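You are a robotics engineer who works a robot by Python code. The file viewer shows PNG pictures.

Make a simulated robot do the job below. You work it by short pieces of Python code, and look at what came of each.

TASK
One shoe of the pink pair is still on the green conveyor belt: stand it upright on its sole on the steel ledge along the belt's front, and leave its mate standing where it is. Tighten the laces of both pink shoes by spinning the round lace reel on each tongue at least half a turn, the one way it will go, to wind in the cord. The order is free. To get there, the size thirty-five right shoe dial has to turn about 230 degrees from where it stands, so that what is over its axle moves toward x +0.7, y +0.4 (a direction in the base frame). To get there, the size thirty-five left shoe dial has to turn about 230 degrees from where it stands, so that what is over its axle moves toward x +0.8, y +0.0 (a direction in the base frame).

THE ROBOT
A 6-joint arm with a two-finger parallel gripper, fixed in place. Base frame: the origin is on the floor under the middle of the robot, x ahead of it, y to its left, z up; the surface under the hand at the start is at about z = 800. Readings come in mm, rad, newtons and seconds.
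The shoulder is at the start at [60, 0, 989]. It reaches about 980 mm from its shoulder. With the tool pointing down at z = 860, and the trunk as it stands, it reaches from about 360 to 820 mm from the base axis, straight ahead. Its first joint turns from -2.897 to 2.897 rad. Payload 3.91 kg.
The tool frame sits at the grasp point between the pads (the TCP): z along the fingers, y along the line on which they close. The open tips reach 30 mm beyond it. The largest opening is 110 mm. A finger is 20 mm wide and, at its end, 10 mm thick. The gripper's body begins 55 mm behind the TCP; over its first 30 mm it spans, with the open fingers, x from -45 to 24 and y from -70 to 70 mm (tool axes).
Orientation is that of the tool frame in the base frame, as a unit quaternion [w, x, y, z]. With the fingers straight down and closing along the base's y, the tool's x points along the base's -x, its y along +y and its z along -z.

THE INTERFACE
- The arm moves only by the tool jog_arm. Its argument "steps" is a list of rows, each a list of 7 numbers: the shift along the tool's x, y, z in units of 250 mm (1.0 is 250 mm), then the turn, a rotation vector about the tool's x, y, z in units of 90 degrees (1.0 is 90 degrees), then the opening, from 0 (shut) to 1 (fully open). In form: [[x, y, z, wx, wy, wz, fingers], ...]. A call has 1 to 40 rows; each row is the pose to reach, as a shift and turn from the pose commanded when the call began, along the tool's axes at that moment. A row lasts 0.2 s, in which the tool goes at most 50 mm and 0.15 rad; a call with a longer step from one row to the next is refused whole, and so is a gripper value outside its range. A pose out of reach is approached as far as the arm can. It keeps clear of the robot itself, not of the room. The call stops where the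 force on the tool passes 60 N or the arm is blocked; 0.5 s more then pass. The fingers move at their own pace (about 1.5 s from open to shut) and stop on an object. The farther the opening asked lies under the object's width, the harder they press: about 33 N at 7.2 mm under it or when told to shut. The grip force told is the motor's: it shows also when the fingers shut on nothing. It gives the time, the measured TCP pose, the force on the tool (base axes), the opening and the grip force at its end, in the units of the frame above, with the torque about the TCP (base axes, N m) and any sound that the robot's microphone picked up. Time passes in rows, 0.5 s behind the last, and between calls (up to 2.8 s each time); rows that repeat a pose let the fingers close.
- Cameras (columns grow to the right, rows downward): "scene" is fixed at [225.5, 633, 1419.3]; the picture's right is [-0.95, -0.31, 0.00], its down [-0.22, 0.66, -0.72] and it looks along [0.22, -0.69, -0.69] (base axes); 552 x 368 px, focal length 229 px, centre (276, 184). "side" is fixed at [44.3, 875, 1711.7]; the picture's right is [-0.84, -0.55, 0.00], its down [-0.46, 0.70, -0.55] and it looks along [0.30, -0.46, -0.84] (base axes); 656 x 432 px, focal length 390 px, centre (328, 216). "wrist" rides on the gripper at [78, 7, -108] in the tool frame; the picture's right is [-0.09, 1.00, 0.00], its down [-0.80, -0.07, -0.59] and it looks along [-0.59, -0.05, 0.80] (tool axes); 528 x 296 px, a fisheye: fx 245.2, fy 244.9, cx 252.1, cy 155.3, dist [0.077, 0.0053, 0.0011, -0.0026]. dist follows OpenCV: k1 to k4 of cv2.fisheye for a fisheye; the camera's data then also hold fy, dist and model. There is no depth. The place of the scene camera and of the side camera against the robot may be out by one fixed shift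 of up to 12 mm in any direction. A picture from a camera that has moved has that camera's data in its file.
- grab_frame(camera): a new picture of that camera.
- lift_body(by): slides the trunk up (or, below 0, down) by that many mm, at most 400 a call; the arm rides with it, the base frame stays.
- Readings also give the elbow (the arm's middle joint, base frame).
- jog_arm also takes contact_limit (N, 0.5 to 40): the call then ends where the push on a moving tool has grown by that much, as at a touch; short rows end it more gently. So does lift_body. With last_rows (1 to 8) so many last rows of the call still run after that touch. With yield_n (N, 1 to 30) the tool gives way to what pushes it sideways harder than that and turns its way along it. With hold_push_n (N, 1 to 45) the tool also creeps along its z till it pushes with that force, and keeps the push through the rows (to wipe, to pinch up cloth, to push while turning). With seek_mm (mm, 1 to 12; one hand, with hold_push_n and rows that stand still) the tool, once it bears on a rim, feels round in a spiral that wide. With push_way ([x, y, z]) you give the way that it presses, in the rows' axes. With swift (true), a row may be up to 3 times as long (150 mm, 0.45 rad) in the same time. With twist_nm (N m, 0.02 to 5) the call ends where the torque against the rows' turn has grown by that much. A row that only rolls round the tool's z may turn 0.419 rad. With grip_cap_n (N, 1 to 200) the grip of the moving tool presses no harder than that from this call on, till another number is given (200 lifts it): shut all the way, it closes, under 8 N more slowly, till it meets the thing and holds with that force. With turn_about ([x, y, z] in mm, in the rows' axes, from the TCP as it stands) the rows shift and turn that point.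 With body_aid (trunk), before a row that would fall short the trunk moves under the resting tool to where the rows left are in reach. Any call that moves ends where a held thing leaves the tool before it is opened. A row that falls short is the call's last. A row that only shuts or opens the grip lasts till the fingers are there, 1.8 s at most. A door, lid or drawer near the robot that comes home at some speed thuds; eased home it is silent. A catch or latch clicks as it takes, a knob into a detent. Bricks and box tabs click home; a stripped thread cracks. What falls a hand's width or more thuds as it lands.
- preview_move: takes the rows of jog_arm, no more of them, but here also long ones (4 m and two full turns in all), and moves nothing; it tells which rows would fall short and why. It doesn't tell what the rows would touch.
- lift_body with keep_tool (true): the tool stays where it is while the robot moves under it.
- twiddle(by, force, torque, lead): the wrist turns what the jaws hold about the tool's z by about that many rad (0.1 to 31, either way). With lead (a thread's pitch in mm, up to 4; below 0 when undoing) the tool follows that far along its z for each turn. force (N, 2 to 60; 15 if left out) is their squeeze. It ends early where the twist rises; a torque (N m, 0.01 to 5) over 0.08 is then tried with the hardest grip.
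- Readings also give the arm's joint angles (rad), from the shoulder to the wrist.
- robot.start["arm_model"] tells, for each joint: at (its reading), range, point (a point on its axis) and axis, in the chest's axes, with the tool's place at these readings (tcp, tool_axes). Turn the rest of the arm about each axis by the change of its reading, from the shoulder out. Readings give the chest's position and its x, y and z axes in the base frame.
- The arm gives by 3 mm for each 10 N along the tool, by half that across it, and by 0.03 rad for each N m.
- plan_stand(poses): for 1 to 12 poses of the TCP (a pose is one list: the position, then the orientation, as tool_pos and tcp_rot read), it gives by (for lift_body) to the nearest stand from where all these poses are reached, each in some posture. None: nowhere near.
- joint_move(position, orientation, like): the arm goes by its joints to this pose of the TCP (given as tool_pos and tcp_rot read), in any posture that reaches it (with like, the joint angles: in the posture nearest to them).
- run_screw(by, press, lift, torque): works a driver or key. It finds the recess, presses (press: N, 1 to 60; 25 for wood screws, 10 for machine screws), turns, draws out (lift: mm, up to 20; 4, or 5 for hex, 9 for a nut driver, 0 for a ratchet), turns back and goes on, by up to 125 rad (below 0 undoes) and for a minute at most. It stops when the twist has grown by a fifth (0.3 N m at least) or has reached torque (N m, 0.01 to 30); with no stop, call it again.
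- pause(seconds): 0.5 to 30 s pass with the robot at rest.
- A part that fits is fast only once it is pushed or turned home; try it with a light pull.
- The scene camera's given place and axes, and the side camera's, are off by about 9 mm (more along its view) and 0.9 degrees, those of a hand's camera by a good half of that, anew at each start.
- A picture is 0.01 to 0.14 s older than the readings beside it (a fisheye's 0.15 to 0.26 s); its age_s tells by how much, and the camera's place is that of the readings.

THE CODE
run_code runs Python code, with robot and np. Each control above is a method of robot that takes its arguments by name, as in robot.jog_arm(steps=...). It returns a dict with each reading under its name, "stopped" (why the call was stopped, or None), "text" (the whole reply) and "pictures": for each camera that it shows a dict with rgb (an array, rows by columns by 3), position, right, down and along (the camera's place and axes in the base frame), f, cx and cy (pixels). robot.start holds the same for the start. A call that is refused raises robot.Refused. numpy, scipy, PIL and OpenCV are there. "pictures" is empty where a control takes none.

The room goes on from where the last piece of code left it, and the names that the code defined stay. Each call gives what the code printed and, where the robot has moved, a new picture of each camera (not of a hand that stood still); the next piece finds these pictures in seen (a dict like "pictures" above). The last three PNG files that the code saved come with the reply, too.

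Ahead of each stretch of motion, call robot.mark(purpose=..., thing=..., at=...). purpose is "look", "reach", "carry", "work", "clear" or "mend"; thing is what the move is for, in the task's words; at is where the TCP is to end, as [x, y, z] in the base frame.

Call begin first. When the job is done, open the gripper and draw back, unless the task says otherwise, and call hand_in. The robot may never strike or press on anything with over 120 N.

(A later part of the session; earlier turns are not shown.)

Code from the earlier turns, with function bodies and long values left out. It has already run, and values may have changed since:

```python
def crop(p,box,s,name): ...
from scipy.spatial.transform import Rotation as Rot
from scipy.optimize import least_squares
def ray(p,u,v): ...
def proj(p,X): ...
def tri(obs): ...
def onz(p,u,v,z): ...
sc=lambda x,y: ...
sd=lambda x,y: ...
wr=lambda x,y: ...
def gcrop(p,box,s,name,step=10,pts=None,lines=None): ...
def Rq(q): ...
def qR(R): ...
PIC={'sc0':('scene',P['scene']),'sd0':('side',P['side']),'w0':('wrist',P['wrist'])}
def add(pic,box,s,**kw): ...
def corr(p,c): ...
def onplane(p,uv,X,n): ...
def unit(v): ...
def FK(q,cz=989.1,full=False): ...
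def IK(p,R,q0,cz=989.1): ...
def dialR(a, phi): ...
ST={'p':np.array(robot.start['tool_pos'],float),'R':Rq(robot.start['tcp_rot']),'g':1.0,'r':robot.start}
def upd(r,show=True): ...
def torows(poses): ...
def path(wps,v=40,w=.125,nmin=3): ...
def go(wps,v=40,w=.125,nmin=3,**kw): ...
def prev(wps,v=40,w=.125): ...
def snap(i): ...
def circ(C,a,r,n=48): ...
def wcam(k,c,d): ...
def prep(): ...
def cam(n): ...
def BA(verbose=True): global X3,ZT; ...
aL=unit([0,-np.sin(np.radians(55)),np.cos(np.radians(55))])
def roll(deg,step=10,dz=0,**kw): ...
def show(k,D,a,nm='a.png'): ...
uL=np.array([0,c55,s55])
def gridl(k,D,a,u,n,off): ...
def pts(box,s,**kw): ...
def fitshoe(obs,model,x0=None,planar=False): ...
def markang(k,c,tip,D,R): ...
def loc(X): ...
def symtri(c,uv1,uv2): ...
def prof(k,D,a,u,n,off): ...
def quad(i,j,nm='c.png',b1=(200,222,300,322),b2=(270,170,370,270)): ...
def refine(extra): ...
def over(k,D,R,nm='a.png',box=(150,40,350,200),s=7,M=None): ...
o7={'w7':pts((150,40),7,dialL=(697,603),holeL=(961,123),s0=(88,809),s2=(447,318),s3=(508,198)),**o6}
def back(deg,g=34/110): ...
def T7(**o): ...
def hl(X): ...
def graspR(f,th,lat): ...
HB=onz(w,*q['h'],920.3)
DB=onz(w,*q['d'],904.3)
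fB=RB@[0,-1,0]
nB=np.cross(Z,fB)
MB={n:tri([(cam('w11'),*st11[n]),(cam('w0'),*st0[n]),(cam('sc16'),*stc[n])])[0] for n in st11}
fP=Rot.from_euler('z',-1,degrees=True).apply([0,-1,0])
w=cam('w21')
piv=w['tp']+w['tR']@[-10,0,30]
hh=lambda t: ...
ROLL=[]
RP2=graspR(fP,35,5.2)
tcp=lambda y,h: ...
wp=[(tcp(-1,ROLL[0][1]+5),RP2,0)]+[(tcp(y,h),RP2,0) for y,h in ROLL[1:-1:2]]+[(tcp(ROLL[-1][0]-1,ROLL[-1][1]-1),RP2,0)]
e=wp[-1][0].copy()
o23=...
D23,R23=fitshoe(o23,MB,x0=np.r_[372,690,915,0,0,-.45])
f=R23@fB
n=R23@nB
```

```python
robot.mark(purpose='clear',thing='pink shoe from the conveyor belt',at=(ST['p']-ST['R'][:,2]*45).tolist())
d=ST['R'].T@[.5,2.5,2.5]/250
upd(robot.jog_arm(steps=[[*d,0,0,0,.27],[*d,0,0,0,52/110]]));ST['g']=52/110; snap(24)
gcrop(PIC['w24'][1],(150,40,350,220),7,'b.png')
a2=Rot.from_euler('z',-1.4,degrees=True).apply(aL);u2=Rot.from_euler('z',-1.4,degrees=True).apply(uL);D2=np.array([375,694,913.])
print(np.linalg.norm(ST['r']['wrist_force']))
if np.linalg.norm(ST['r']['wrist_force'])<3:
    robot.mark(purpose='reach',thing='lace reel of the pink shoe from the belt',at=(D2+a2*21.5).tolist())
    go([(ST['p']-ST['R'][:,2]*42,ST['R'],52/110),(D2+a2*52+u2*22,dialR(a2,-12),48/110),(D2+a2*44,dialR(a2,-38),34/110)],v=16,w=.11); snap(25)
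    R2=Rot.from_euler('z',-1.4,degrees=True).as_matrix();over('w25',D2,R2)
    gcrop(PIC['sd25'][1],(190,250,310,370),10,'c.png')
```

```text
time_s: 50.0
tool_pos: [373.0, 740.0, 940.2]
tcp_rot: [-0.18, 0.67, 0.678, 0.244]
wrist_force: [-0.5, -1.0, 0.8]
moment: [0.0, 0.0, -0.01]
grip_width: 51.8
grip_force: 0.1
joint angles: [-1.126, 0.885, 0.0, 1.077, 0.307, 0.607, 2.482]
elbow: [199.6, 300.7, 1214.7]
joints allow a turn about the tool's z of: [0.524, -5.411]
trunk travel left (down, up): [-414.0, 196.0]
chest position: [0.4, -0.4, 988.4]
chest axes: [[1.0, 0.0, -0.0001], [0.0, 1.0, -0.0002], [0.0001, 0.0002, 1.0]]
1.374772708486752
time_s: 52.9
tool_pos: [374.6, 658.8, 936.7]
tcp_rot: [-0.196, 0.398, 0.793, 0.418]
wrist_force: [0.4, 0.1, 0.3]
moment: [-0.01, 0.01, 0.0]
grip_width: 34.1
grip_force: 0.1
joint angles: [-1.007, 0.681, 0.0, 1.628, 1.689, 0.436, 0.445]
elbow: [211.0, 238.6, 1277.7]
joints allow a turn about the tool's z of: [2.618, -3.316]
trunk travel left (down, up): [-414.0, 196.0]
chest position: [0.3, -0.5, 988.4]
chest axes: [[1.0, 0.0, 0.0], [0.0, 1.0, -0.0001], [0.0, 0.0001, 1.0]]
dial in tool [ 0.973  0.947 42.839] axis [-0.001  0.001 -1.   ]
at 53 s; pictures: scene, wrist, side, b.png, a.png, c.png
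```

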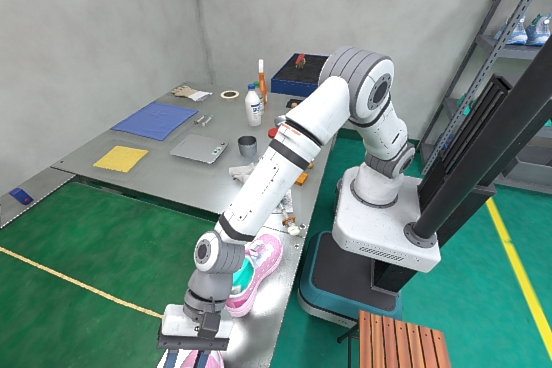

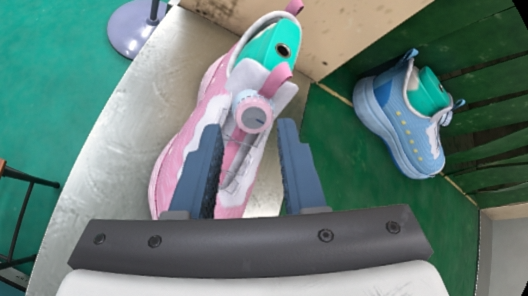

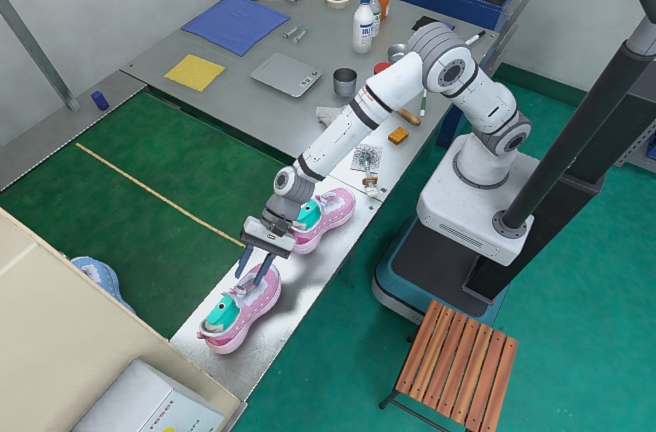

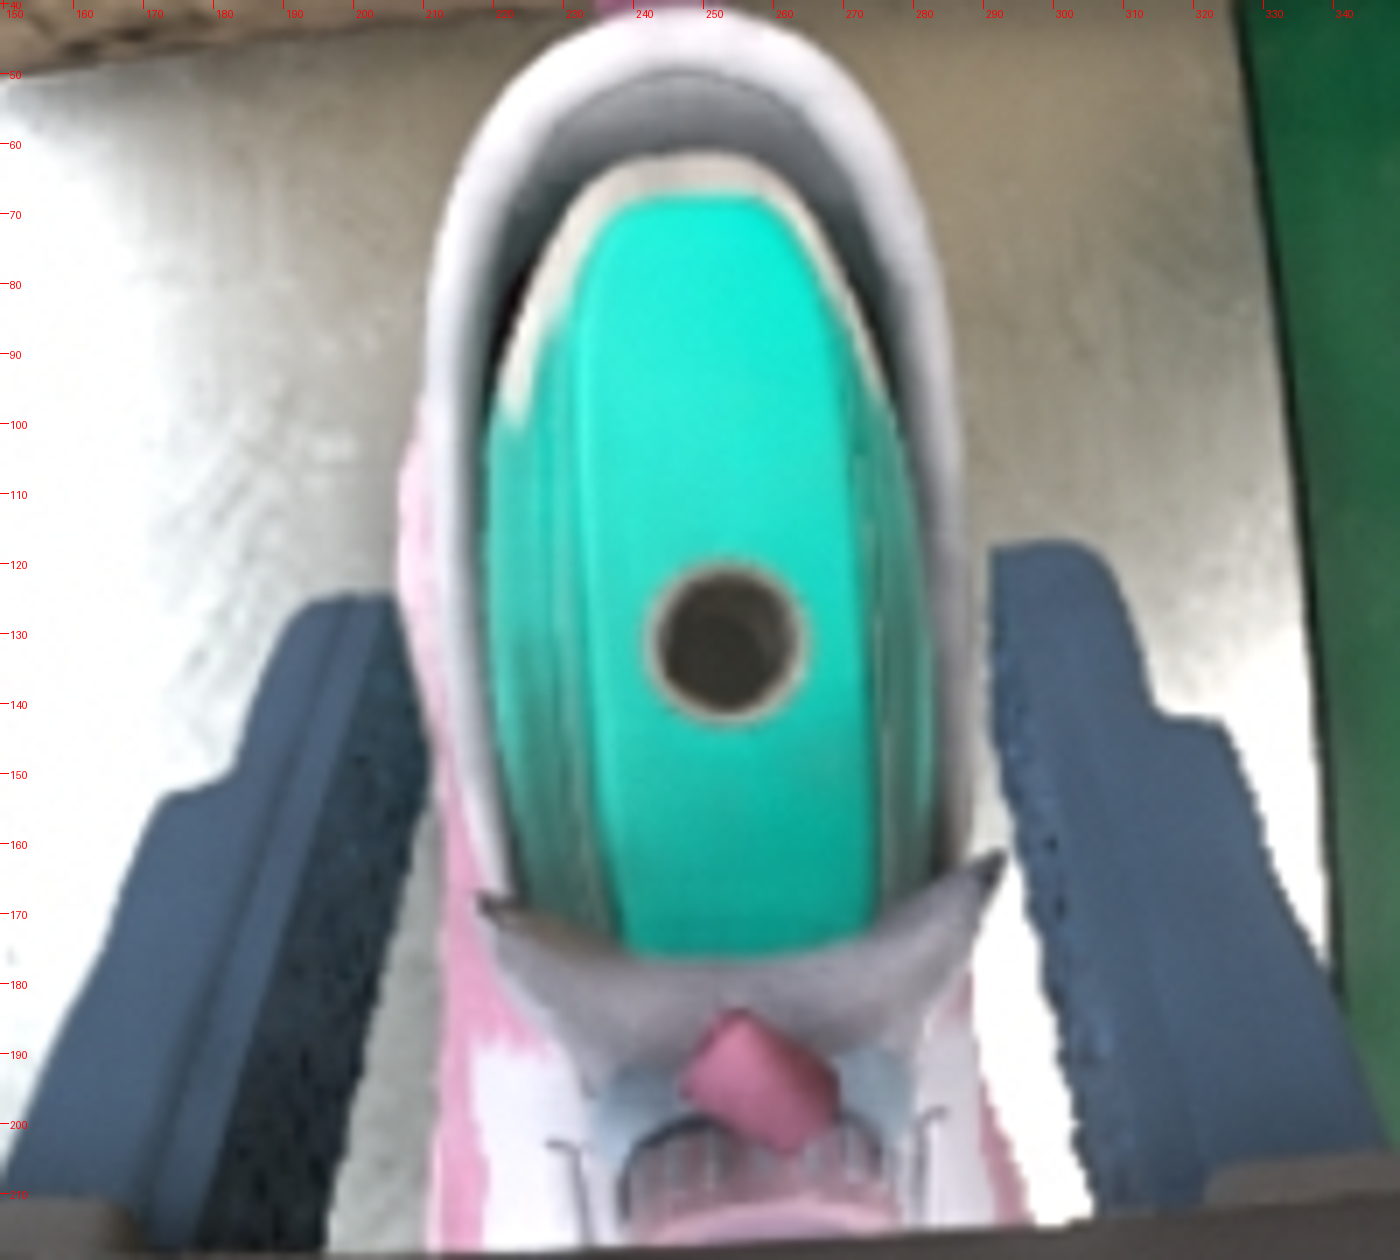

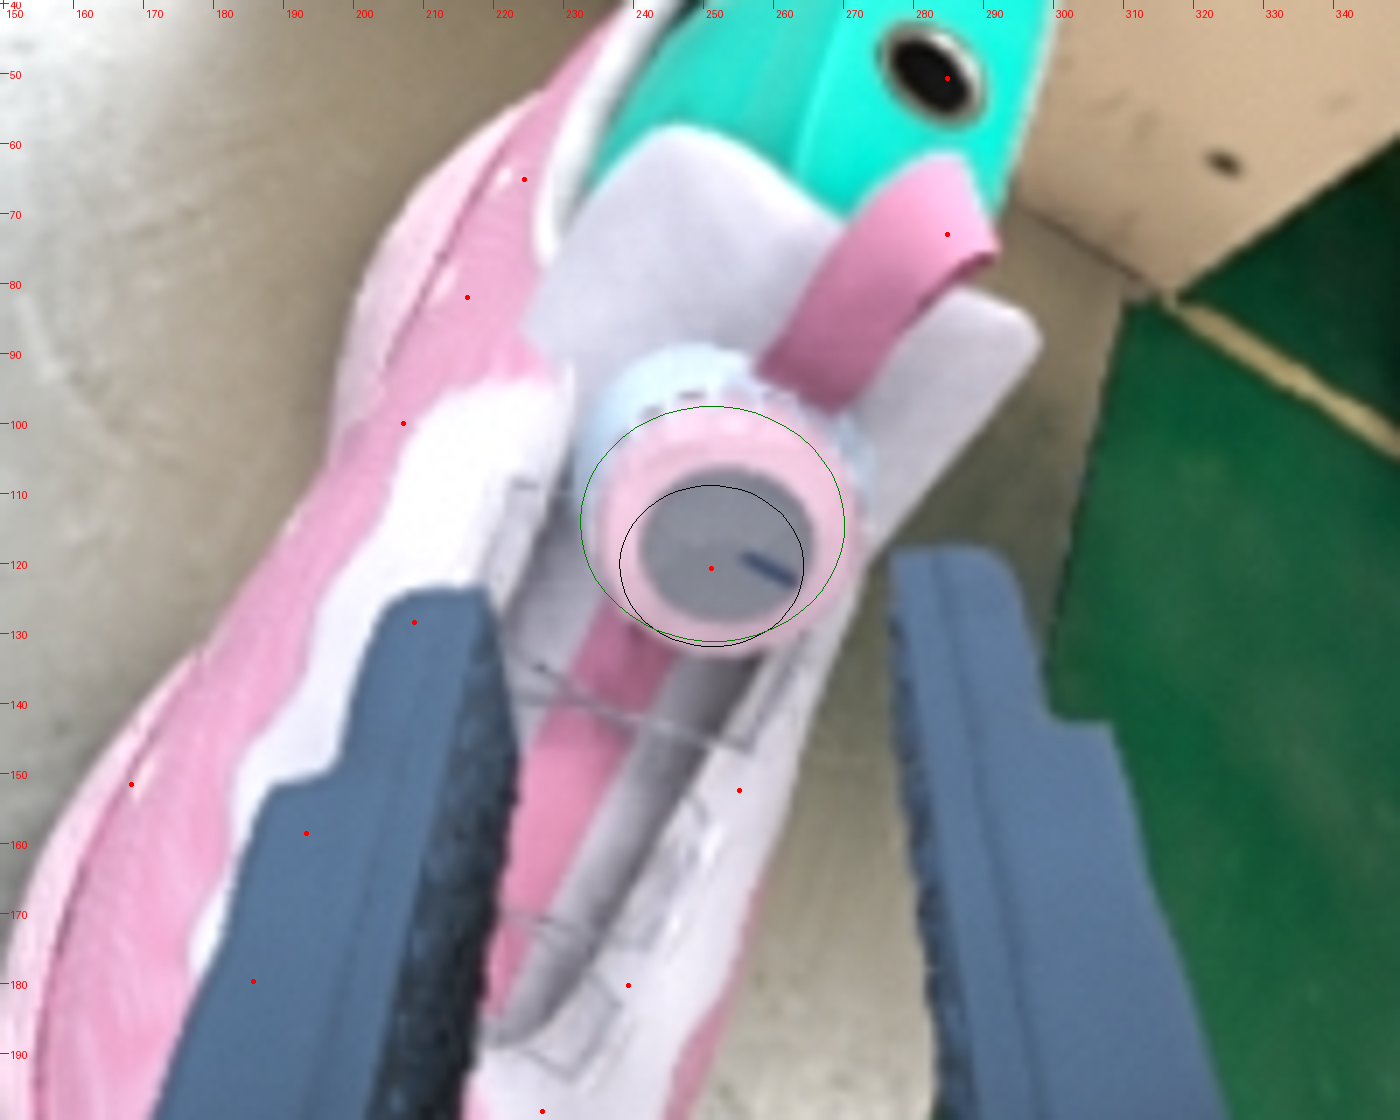

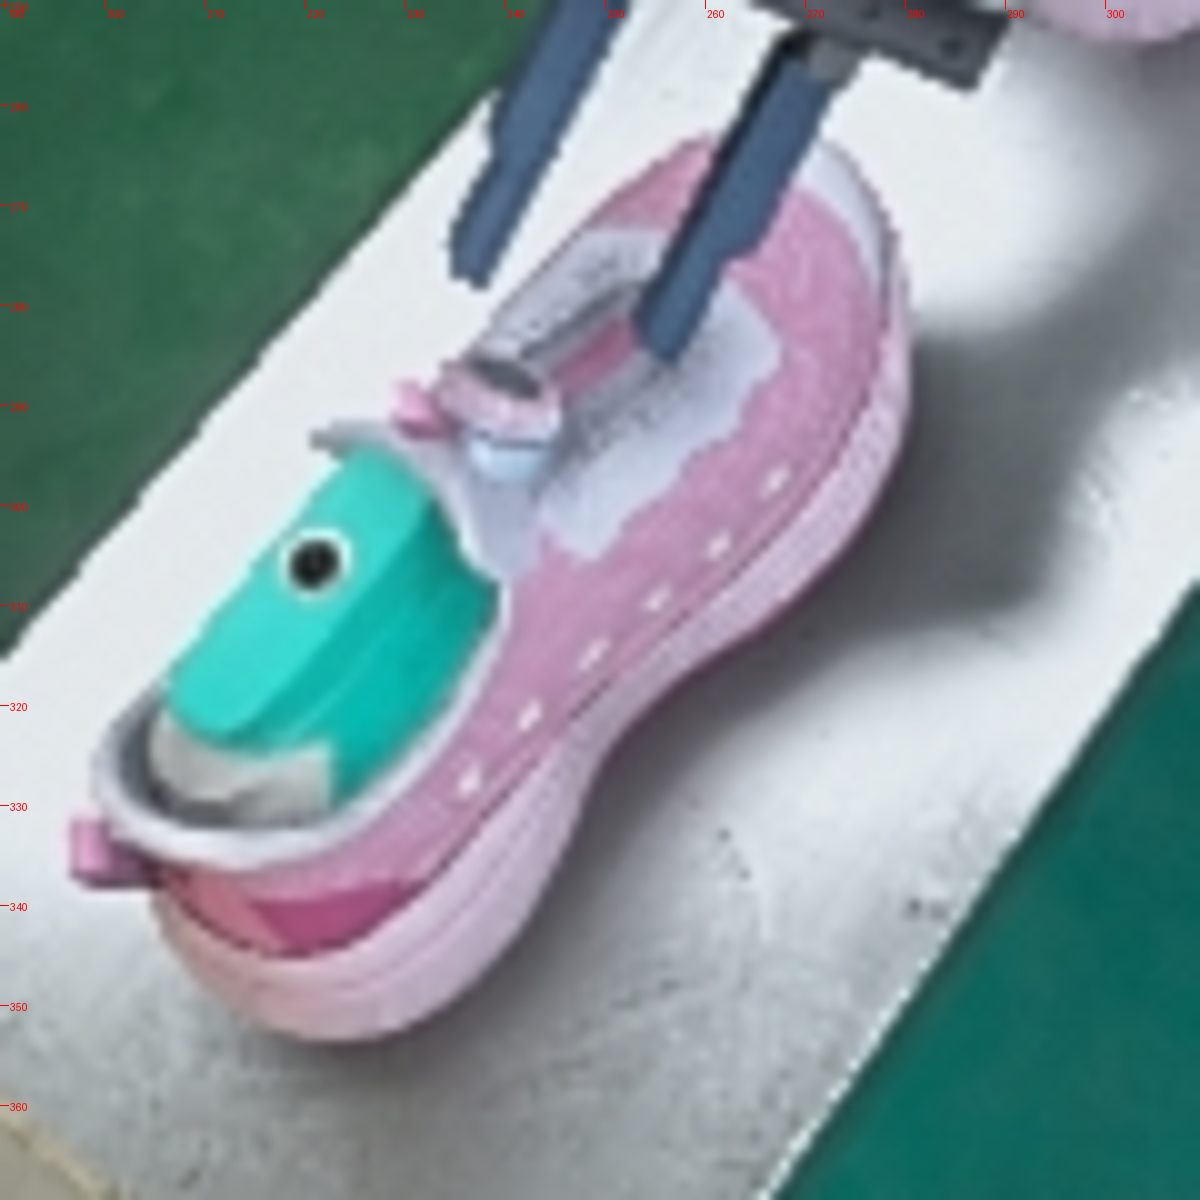

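```python
w=cam('w25');s=cam('sd25');q=pts((150,40),7,d=(726,544),h=(932,73),h24=(727,642),b24=(703,196),mi=(743,555),mt=(794,582));qs=pts((190,250),10,d=(502,378),h=(315,563))
print(tri([(w,*q['d']),(s,*qs['d'])]),onz(w,*q['d'],913),onz(w,*q['d'],914.5))
print(tri([(w,*q['h']),(s,*qs['h'])]),tri([(w,*q['h']),(cam('w24'),*q['h24'])]))
for dz in(0,1.5):
    v=onz(w,*q['d'],913+dz)-onz(w,*q['h'],929+dz);print(np.linalg.norm(v[:2]),np.degrees(np.arctan2(v[0],-v[1])))
v=onz(cam('w24'),*q['h24'],930)-onz(cam('w24'),*q['b24'],930);print(np.degrees(np.arctan2(v[0],-v[1])))
q7=o7['w7'];v=onz(cam('w7'),*q7['dialL'],913)-onz(cam('w7'),*q7['holeL'],929);print('ref',np.linalg.norm(v[:2]),np.degrees(np.arctan2(v[0],-v[1])))
D2=tri([(w,*q['d']),(s,*qs['d'])])[0];print(w['tR'].T@(D2-w['tp']))
gcrop(PIC['sd25'][1],(215,260,275,310),20,'c.png',pts=proj(s,[w['tp']+w['tR']@[x,y,30] for x in(-10,10) for y in(-27,-17,17,27)]+[D2]))
```

```text
(array([377.508, 699.551, 909.51 ]), array([0.82, 0.82])) [375.534 697.213 913.   ] [375.052 696.324 914.5  ]
(array([376.586, 756.564, 925.268]), array([1.235, 1.235])) (array([376.435, 756.967, 924.175]), array([0.798, 0.798]))
54.653714212073716 1.6314852757192801
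53.88723176987883 1.7003313315868718
-1.819276827727546
ref 56.33292001773951 -10.649089344398528
[-0.205  3.028 49.439]
at 53 s; pictures: c.png
```

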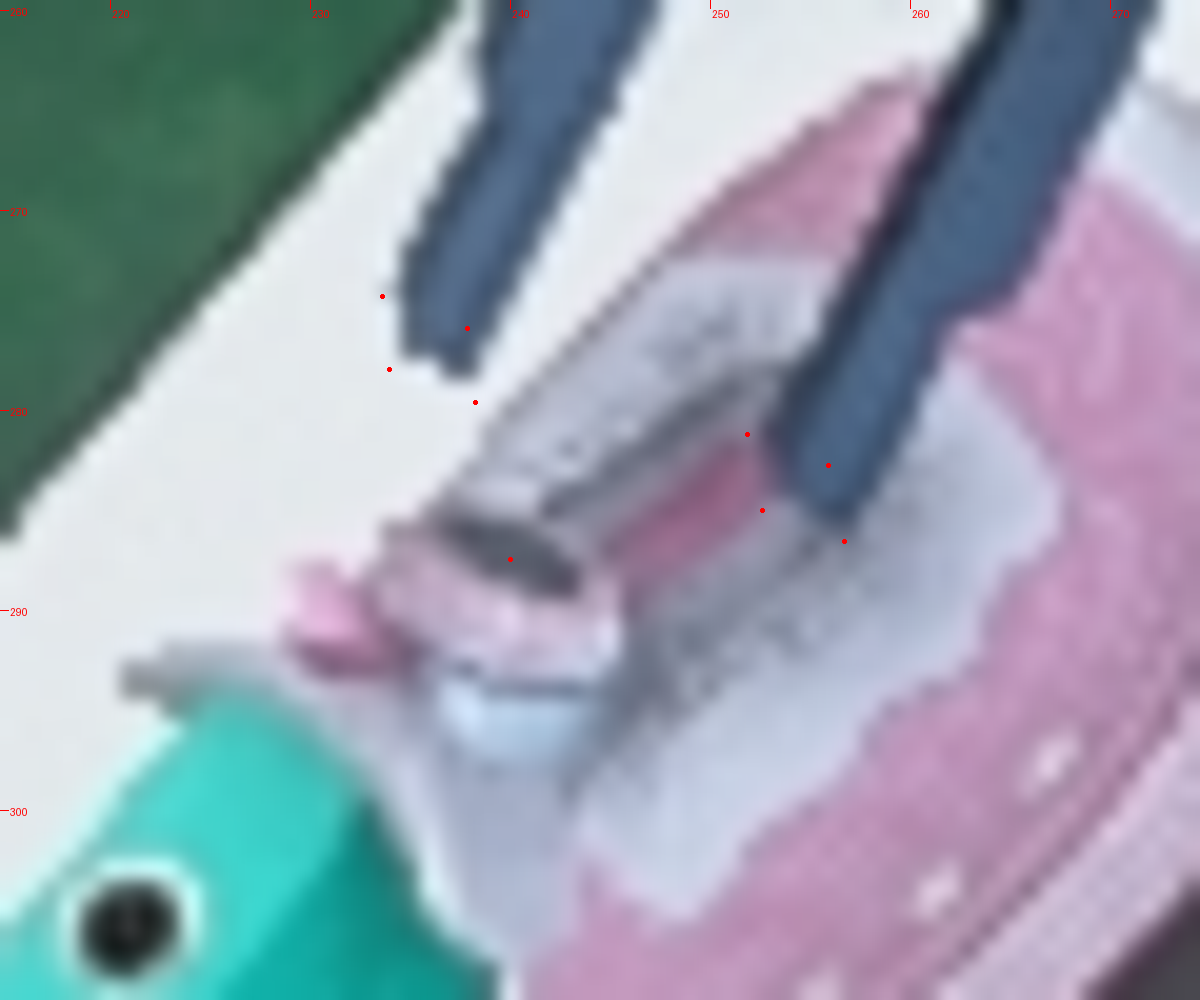

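```python
from scipy.ndimage import map_coordinates
def capfit(k,c0,r0):
    im=PIC[k][1]['rgb'].astype(float)[...,0]; c=np.array(c0,float); w=cam(k)
    for it in range(3):
        E=[]
        for t in np.linspace(0,2*np.pi,72,endpoint=False):
            d=np.array([np.cos(t),.87*np.sin(t)]); rr=np.linspace(r0-2.2,r0+2.2,45)
            v=map_coordinates(im,[c[1]+rr*d[1],c[0]+rr*d[0]],order=3); g=np.gradient(v); i=np.argmax(g)
            if 3<i<41: E.append(c+rr[i]*d)
        a=w['tR'][:,2]; Pn=np.array([w['tR'].T@(onplane(w,e,w['position']+a*100,a)-w['position']) for e in E])[:,:2]
        s=least_squares(lambda x:np.linalg.norm(Pn-x[:2],axis=1)-x[2],[*Pn.mean(0),6],loss='soft_l1',f_scale=.08)
        c=proj(w,w['position']+w['tR']@[*s.x[:2],100])[0]
    return w['tR'].T@(w['position']-w['tp'])+np.array([*s.x[:2],100])*8.75/s.x[2],c,len(E)
for k,c,r in(('w7',(697,603),13.3),('w8',(706,697),14.3),('w11',(697,697),14.3),('w13',(697,699),14.3),('w15',(712,583),12.9),('w25',(726,544),12.6)): print(k,*capfit(k,pts((150,40),7,a=c)['a'],r))
```

```text
w7 [ 2.08   0.119 33.652] [249.595 126.09 ] 70
w8 [ 0.631  0.79  19.977] [250.56  139.314] 72
w11 [ 0.73   0.034 19.926] [249.306 139.312] 72
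w13 [ 1.019  0.183 18.968] [249.479 139.76 ] 71
w15 [ 0.478  0.882 41.075] [251.113 122.586] 72
w25 [ 1.744  2.467 45.485] [253.297 117.725] 72
at 53 s; pictures: none, as the robot has not moved
```

```python
ST['p'],ST['R']=w['tp'].copy(),w['tR'].copy()
D2=w['tp']+w['tR']@[.7,2.5,48];a2=Rot.from_euler('z',-.3,degrees=True).apply(aL);R2=Rot.from_euler('z',-.3,degrees=True).as_matrix()
print('mark25',markang('w25',q['mi'],q['mt'],D2,R2))
robot.mark(purpose='reach',thing='lace reel of the pink shoe from the belt',at=(D2+a2*21.5).tolist())
go([(D2+a2*33,dialR(a2,-38),34/110),(D2+a2*21.5,dialR(a2,-38),34/110)],v=5,contact_limit=3); snap(26)
over('w26',D2,R2);print(capfit('w26',(249.5,139),14.3))
gcrop(PIC['sd26'][1],(215,260,275,310),20,'c.png')
```

```text
mark25 88.716891301104
time_s: 54.9
tool_pos: [378.6, 680.9, 923.7]
tcp_rot: [-0.2, 0.391, 0.797, 0.416]
wrist_force: [0.3, -0.1, -1.0]
moment: [-0.01, 0.0, 0.0]
grip_width: 34.1
grip_force: 0.0
joint angles: [-1.018, 0.747, 0.0, 1.545, 1.641, 0.44, 0.494]
elbow: [219.2, 254.5, 1255.7]
joints allow a turn about the tool's z of: [2.443, -3.491]
trunk travel left (down, up): [-414.0, 196.0]
chest position: [0.4, -0.6, 988.4]
chest axes: [[1.0, 0.0, -0.0001], [0.0, 1.0, 0.0], [0.0001, 0.0, 1.0]]
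dial in tool [ 0.791 -1.426 22.32 ] axis [-0.001  0.002 -1.   ]
(array([ 2.476,  0.859, 18.582]), array([250.358, 138.006]), 72)
at 55 s; pictures: scene, wrist, side, a.png, c.png
```

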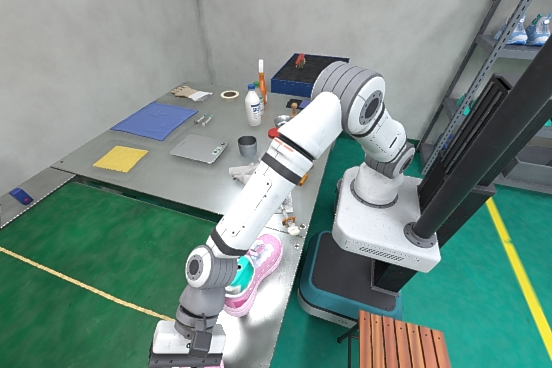

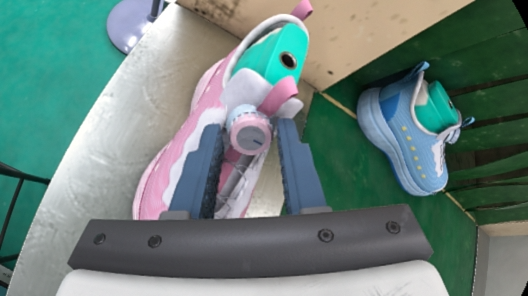

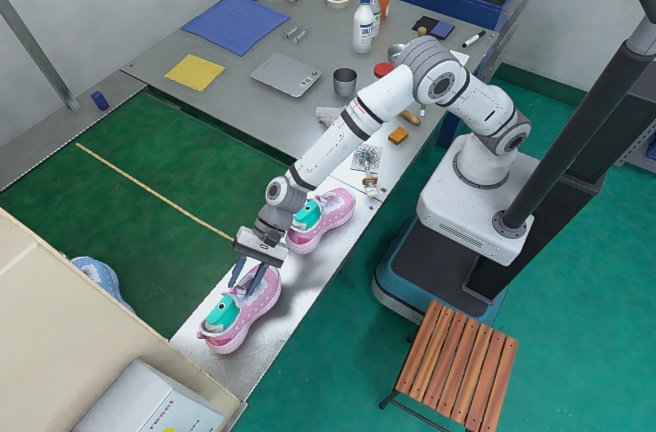

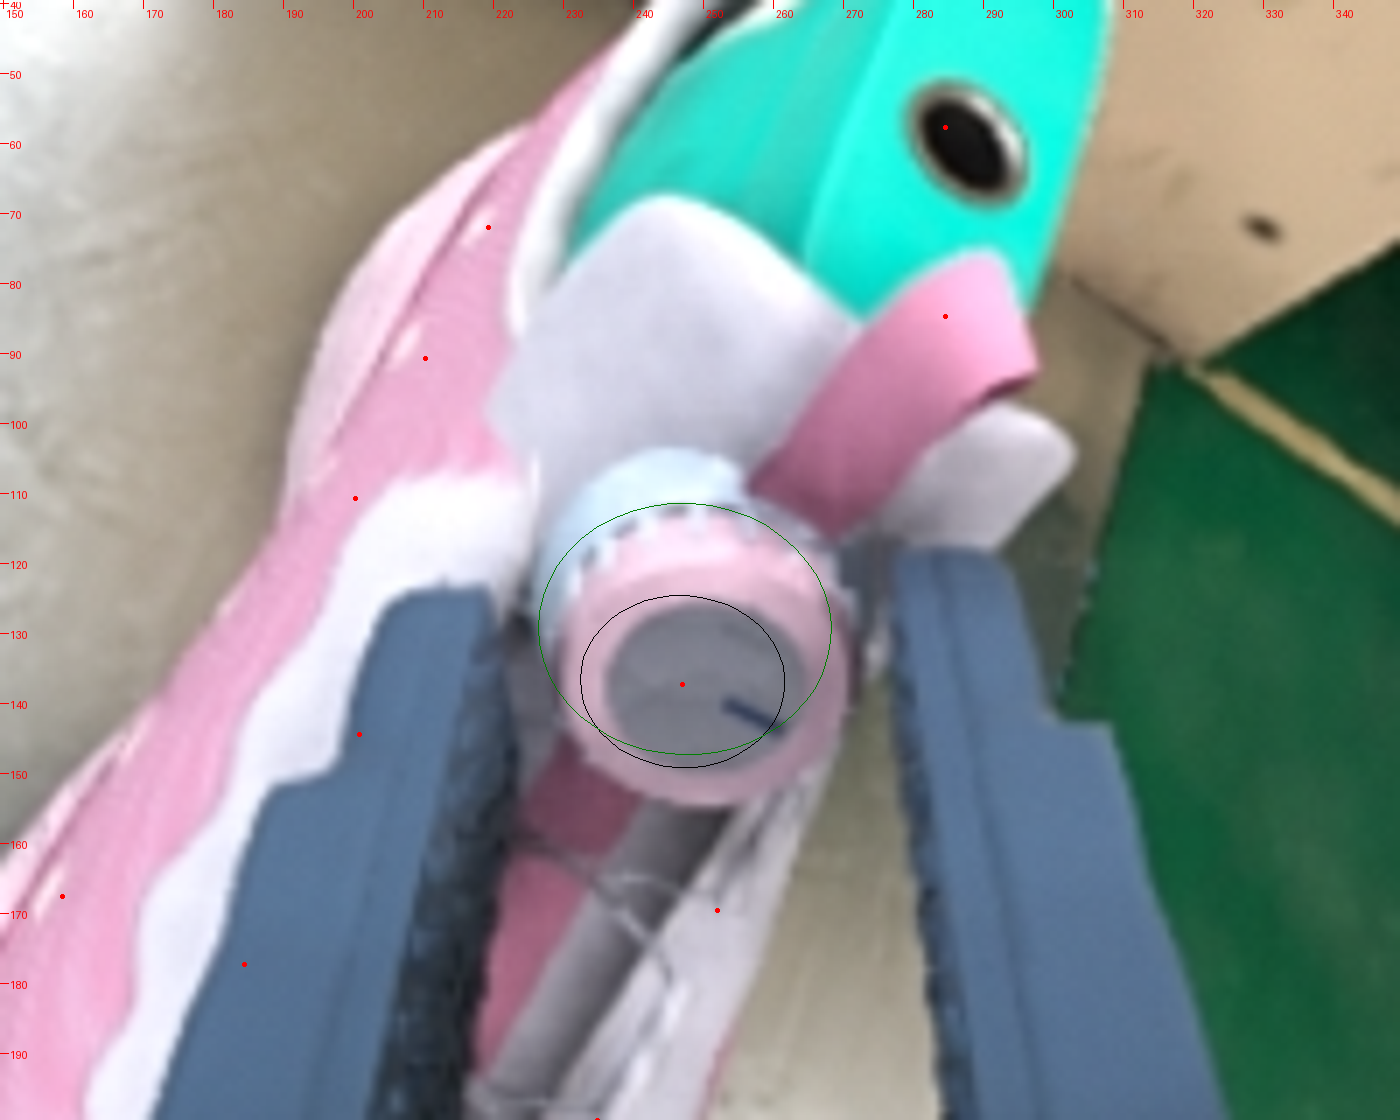

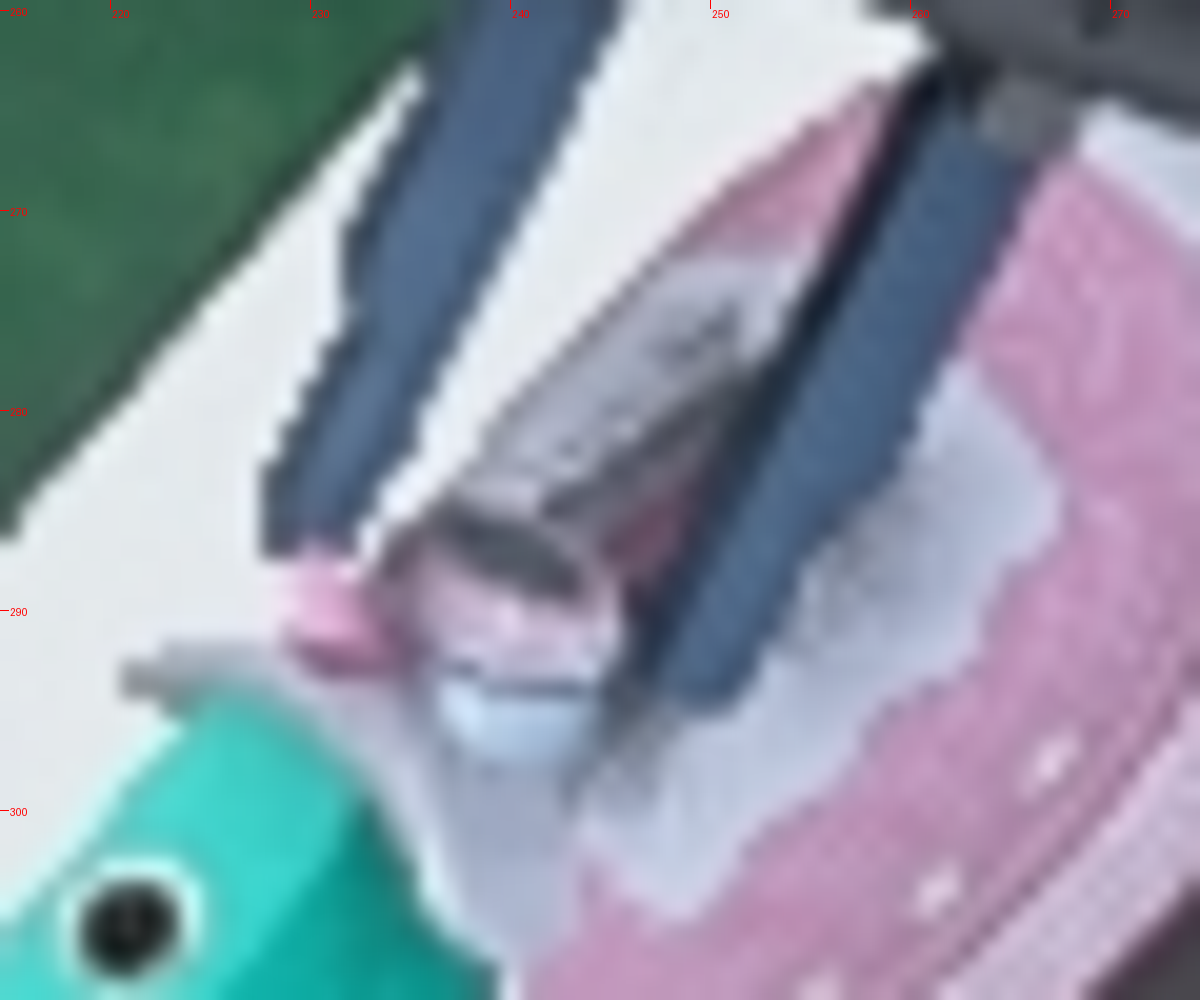

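```python
robot.mark(purpose='work',thing='lace reel of the pink shoe from the belt',at=(D2+a2*21.5).tolist())
d=np.array([.6,.6,.5])/250
r=upd(robot.jog_arm(steps=[[*d,0,0,0,.27],[*d,0,0,0,0]],grip_cap_n=22)); ST['g']=0
if 26<r['grip_width']<28.5:
    roll(76,step=8,twist_nm=.2); snap(27); over('w27',D2,R2);print(capfit('w27',(249.5,139),14.3))
```

```text
time_s: 56.0
tool_pos: [377.9, 681.5, 924.8]
tcp_rot: [-0.201, 0.391, 0.796, 0.416]
wrist_force: [-1.0, 2.2, 2.1]
moment: [0.01, 0.02, 0.05]
grip_width: 27.1
grip_force: 19.0
joint angles: [-1.019, 0.747, 0.0, 1.539, 1.639, 0.44, 0.497]
elbow: [216.9, 254.9, 1256.0]
joints allow a turn about the tool's z of: [2.443, -3.491]
trunk travel left (down, up): [-414.0, 196.0]
chest position: [0.3, -0.4, 988.4]
chest axes: [[1.0, 0.0, 0.0], [0.0, 1.0, -0.0002], [0.0, 0.0002, 1.0]]
time_s: 58.4
tool_pos: [377.4, 680.7, 924.5]
tcp_rot: [-0.413, 0.799, 0.386, 0.204]
wrist_force: [-0.8, 0.5, 0.8]
moment: [-0.04, -0.09, -0.05]
grip_width: 27.1
grip_force: 19.6
joint angles: [-1.019, 0.747, 0.0, 1.543, 1.641, 0.438, 1.822]
elbow: [216.6, 254.9, 1258.7]
joints allow a turn about the tool's z of: [1.222, -4.712]
trunk travel left (down, up): [-414.0, 196.0]
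chest position: [0.3, -0.5, 988.4]
chest axes: [[1.0, 0.0, 0.0001], [0.0, 1.0, 0.0], [-0.0001, 0.0, 1.0]]
dial in tool [-1.093  0.202 21.6  ] axis [ 0.001  0.003 -1.   ]
(array([ 1.683,  0.005, 17.277]), array([249.028, 140.404]), 72)
at 58 s; pictures: scene, wrist, side, a.png
```

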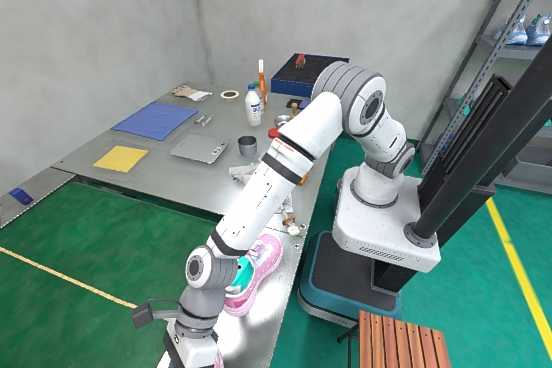

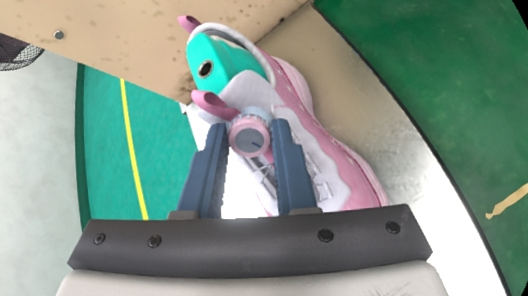

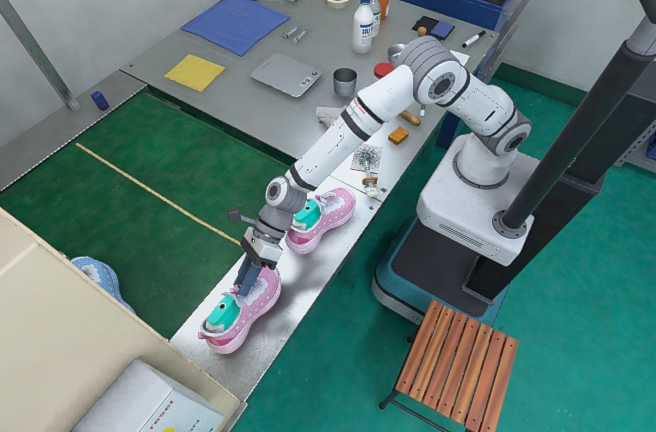

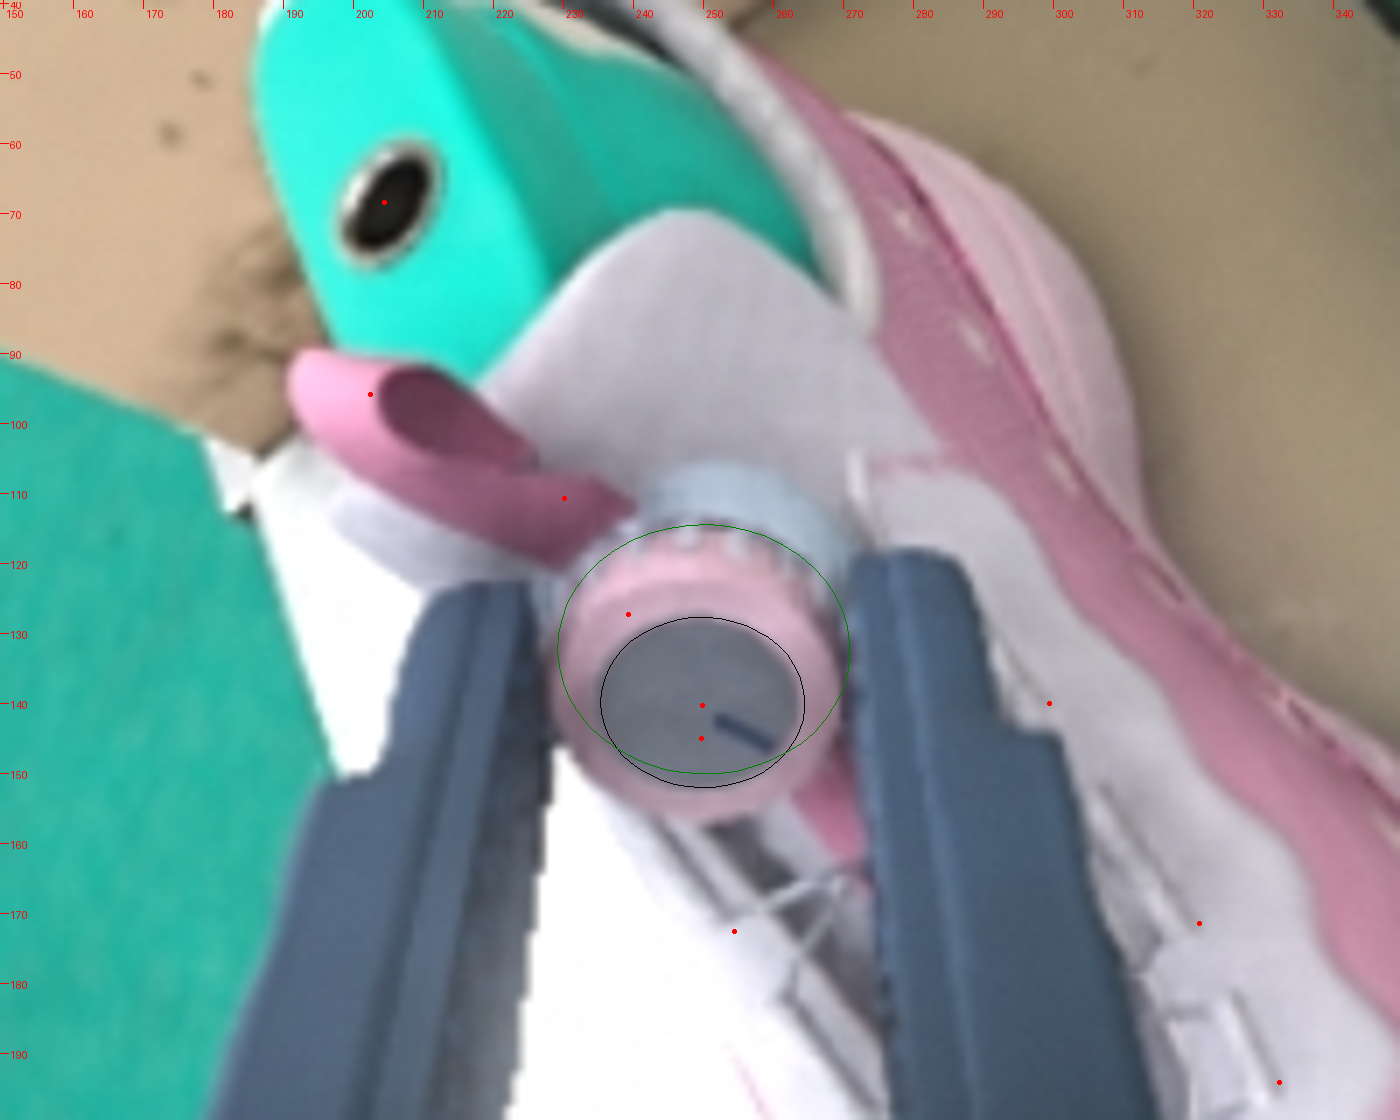

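```python
for i,nm in((28,'b.png'),(29,'a.png')):
    r=back(78)
    if r['stopped'] is not None or not 26<r['grip_width']<28.5 or np.linalg.norm(r['wrist_force'])>7: break
    r=roll(78,step=8,twist_nm=.2); snap(i); over(f'w{i}',D2,R2,nm)
    if r['stopped'] is not None: break
```

```text
time_s: 61.1
tool_pos: [377.3, 681.2, 924.8]
tcp_rot: [-0.197, 0.377, 0.802, 0.42]
wrist_force: [-0.2, -0.1, 0.6]
moment: [0.03, -0.01, -0.03]
grip_width: 27.1
grip_force: 19.7
joint angles: [-1.019, 0.747, 0.0, 1.541, 1.639, 0.445, 0.464]
elbow: [217.4, 254.0, 1257.7]
joints allow a turn about the tool's z of: [2.443, -3.491]
trunk travel left (down, up): [-414.0, 196.0]
chest position: [0.3, -0.5, 988.4]
chest axes: [[1.0, 0.0, 0.0], [0.0, 1.0, -0.0001], [0.0, 0.0001, 1.0]]
time_s: 63.5
tool_pos: [378.1, 682.4, 923.3]
tcp_rot: [-0.414, 0.799, 0.385, 0.206]
wrist_force: [0.5, 0.9, 1.9]
moment: [-0.17, -0.2, -0.18]
grip_width: 27.1
grip_force: 19.6
joint angles: [-1.021, 0.747, 0.0, 1.543, 1.648, 0.435, 1.817]
elbow: [216.3, 255.9, 1256.8]
joints allow a turn about the tool's z of: [1.222, -4.712]
trunk travel left (down, up): [-414.0, 196.0]
chest position: [0.5, -0.4, 988.4]
chest axes: [[1.0, 0.0, -0.0002], [0.0, 1.0, -0.0002], [0.0002, 0.0002, 1.0]]
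dial in tool [-1.431  0.32  21.362] axis [ 0.005  0.004 -1.   ]
time_s: 66.9
tool_pos: [378.0, 682.5, 923.1]
tcp_rot: [-0.195, 0.378, 0.803, 0.417]
wrist_force: [-0.1, -0.9, -0.5]
moment: [-0.09, 0.03, -0.04]
grip_width: 27.0
grip_force: 19.2
joint angles: [-1.019, 0.747, 0.0, 1.539, 1.627, 0.442, 0.475]
elbow: [219.3, 254.5, 1259.0]
joints allow a turn about the tool's z of: [2.443, -3.491]
trunk travel left (down, up): [-414.0, 196.0]
chest position: [0.5, -0.3, 988.3]
chest axes: [[1.0, 0.0, -0.0002], [0.0, 1.0, -0.0004], [0.0002, 0.0004, 1.0]]
time_s: 69.9
tool_pos: [377.8, 682.5, 923.3]
tcp_rot: [-0.412, 0.799, 0.387, 0.205]
wrist_force: [0.3, -0.2, -0.7]
moment: [-0.18, -0.14, -0.09]
grip_width: 27.0
grip_force: 19.7
joint angles: [-1.021, 0.747, 0.0, 1.541, 1.634, 0.433, 1.827]
elbow: [219.0, 255.2, 1256.9]
joints allow a turn about the tool's z of: [1.222, -4.712]
trunk travel left (down, up): [-414.0, 196.0]
chest position: [0.4, -0.4, 988.4]
chest axes: [[1.0, 0.0, -0.0001], [0.0, 1.0, -0.0002], [0.0001, 0.0002, 1.0]]
dial in tool [-1.28   0.221 20.778] axis [ 0.001  0.006 -1.   ]
at 70 s; pictures: scene, wrist, side, b.png, a.png
```

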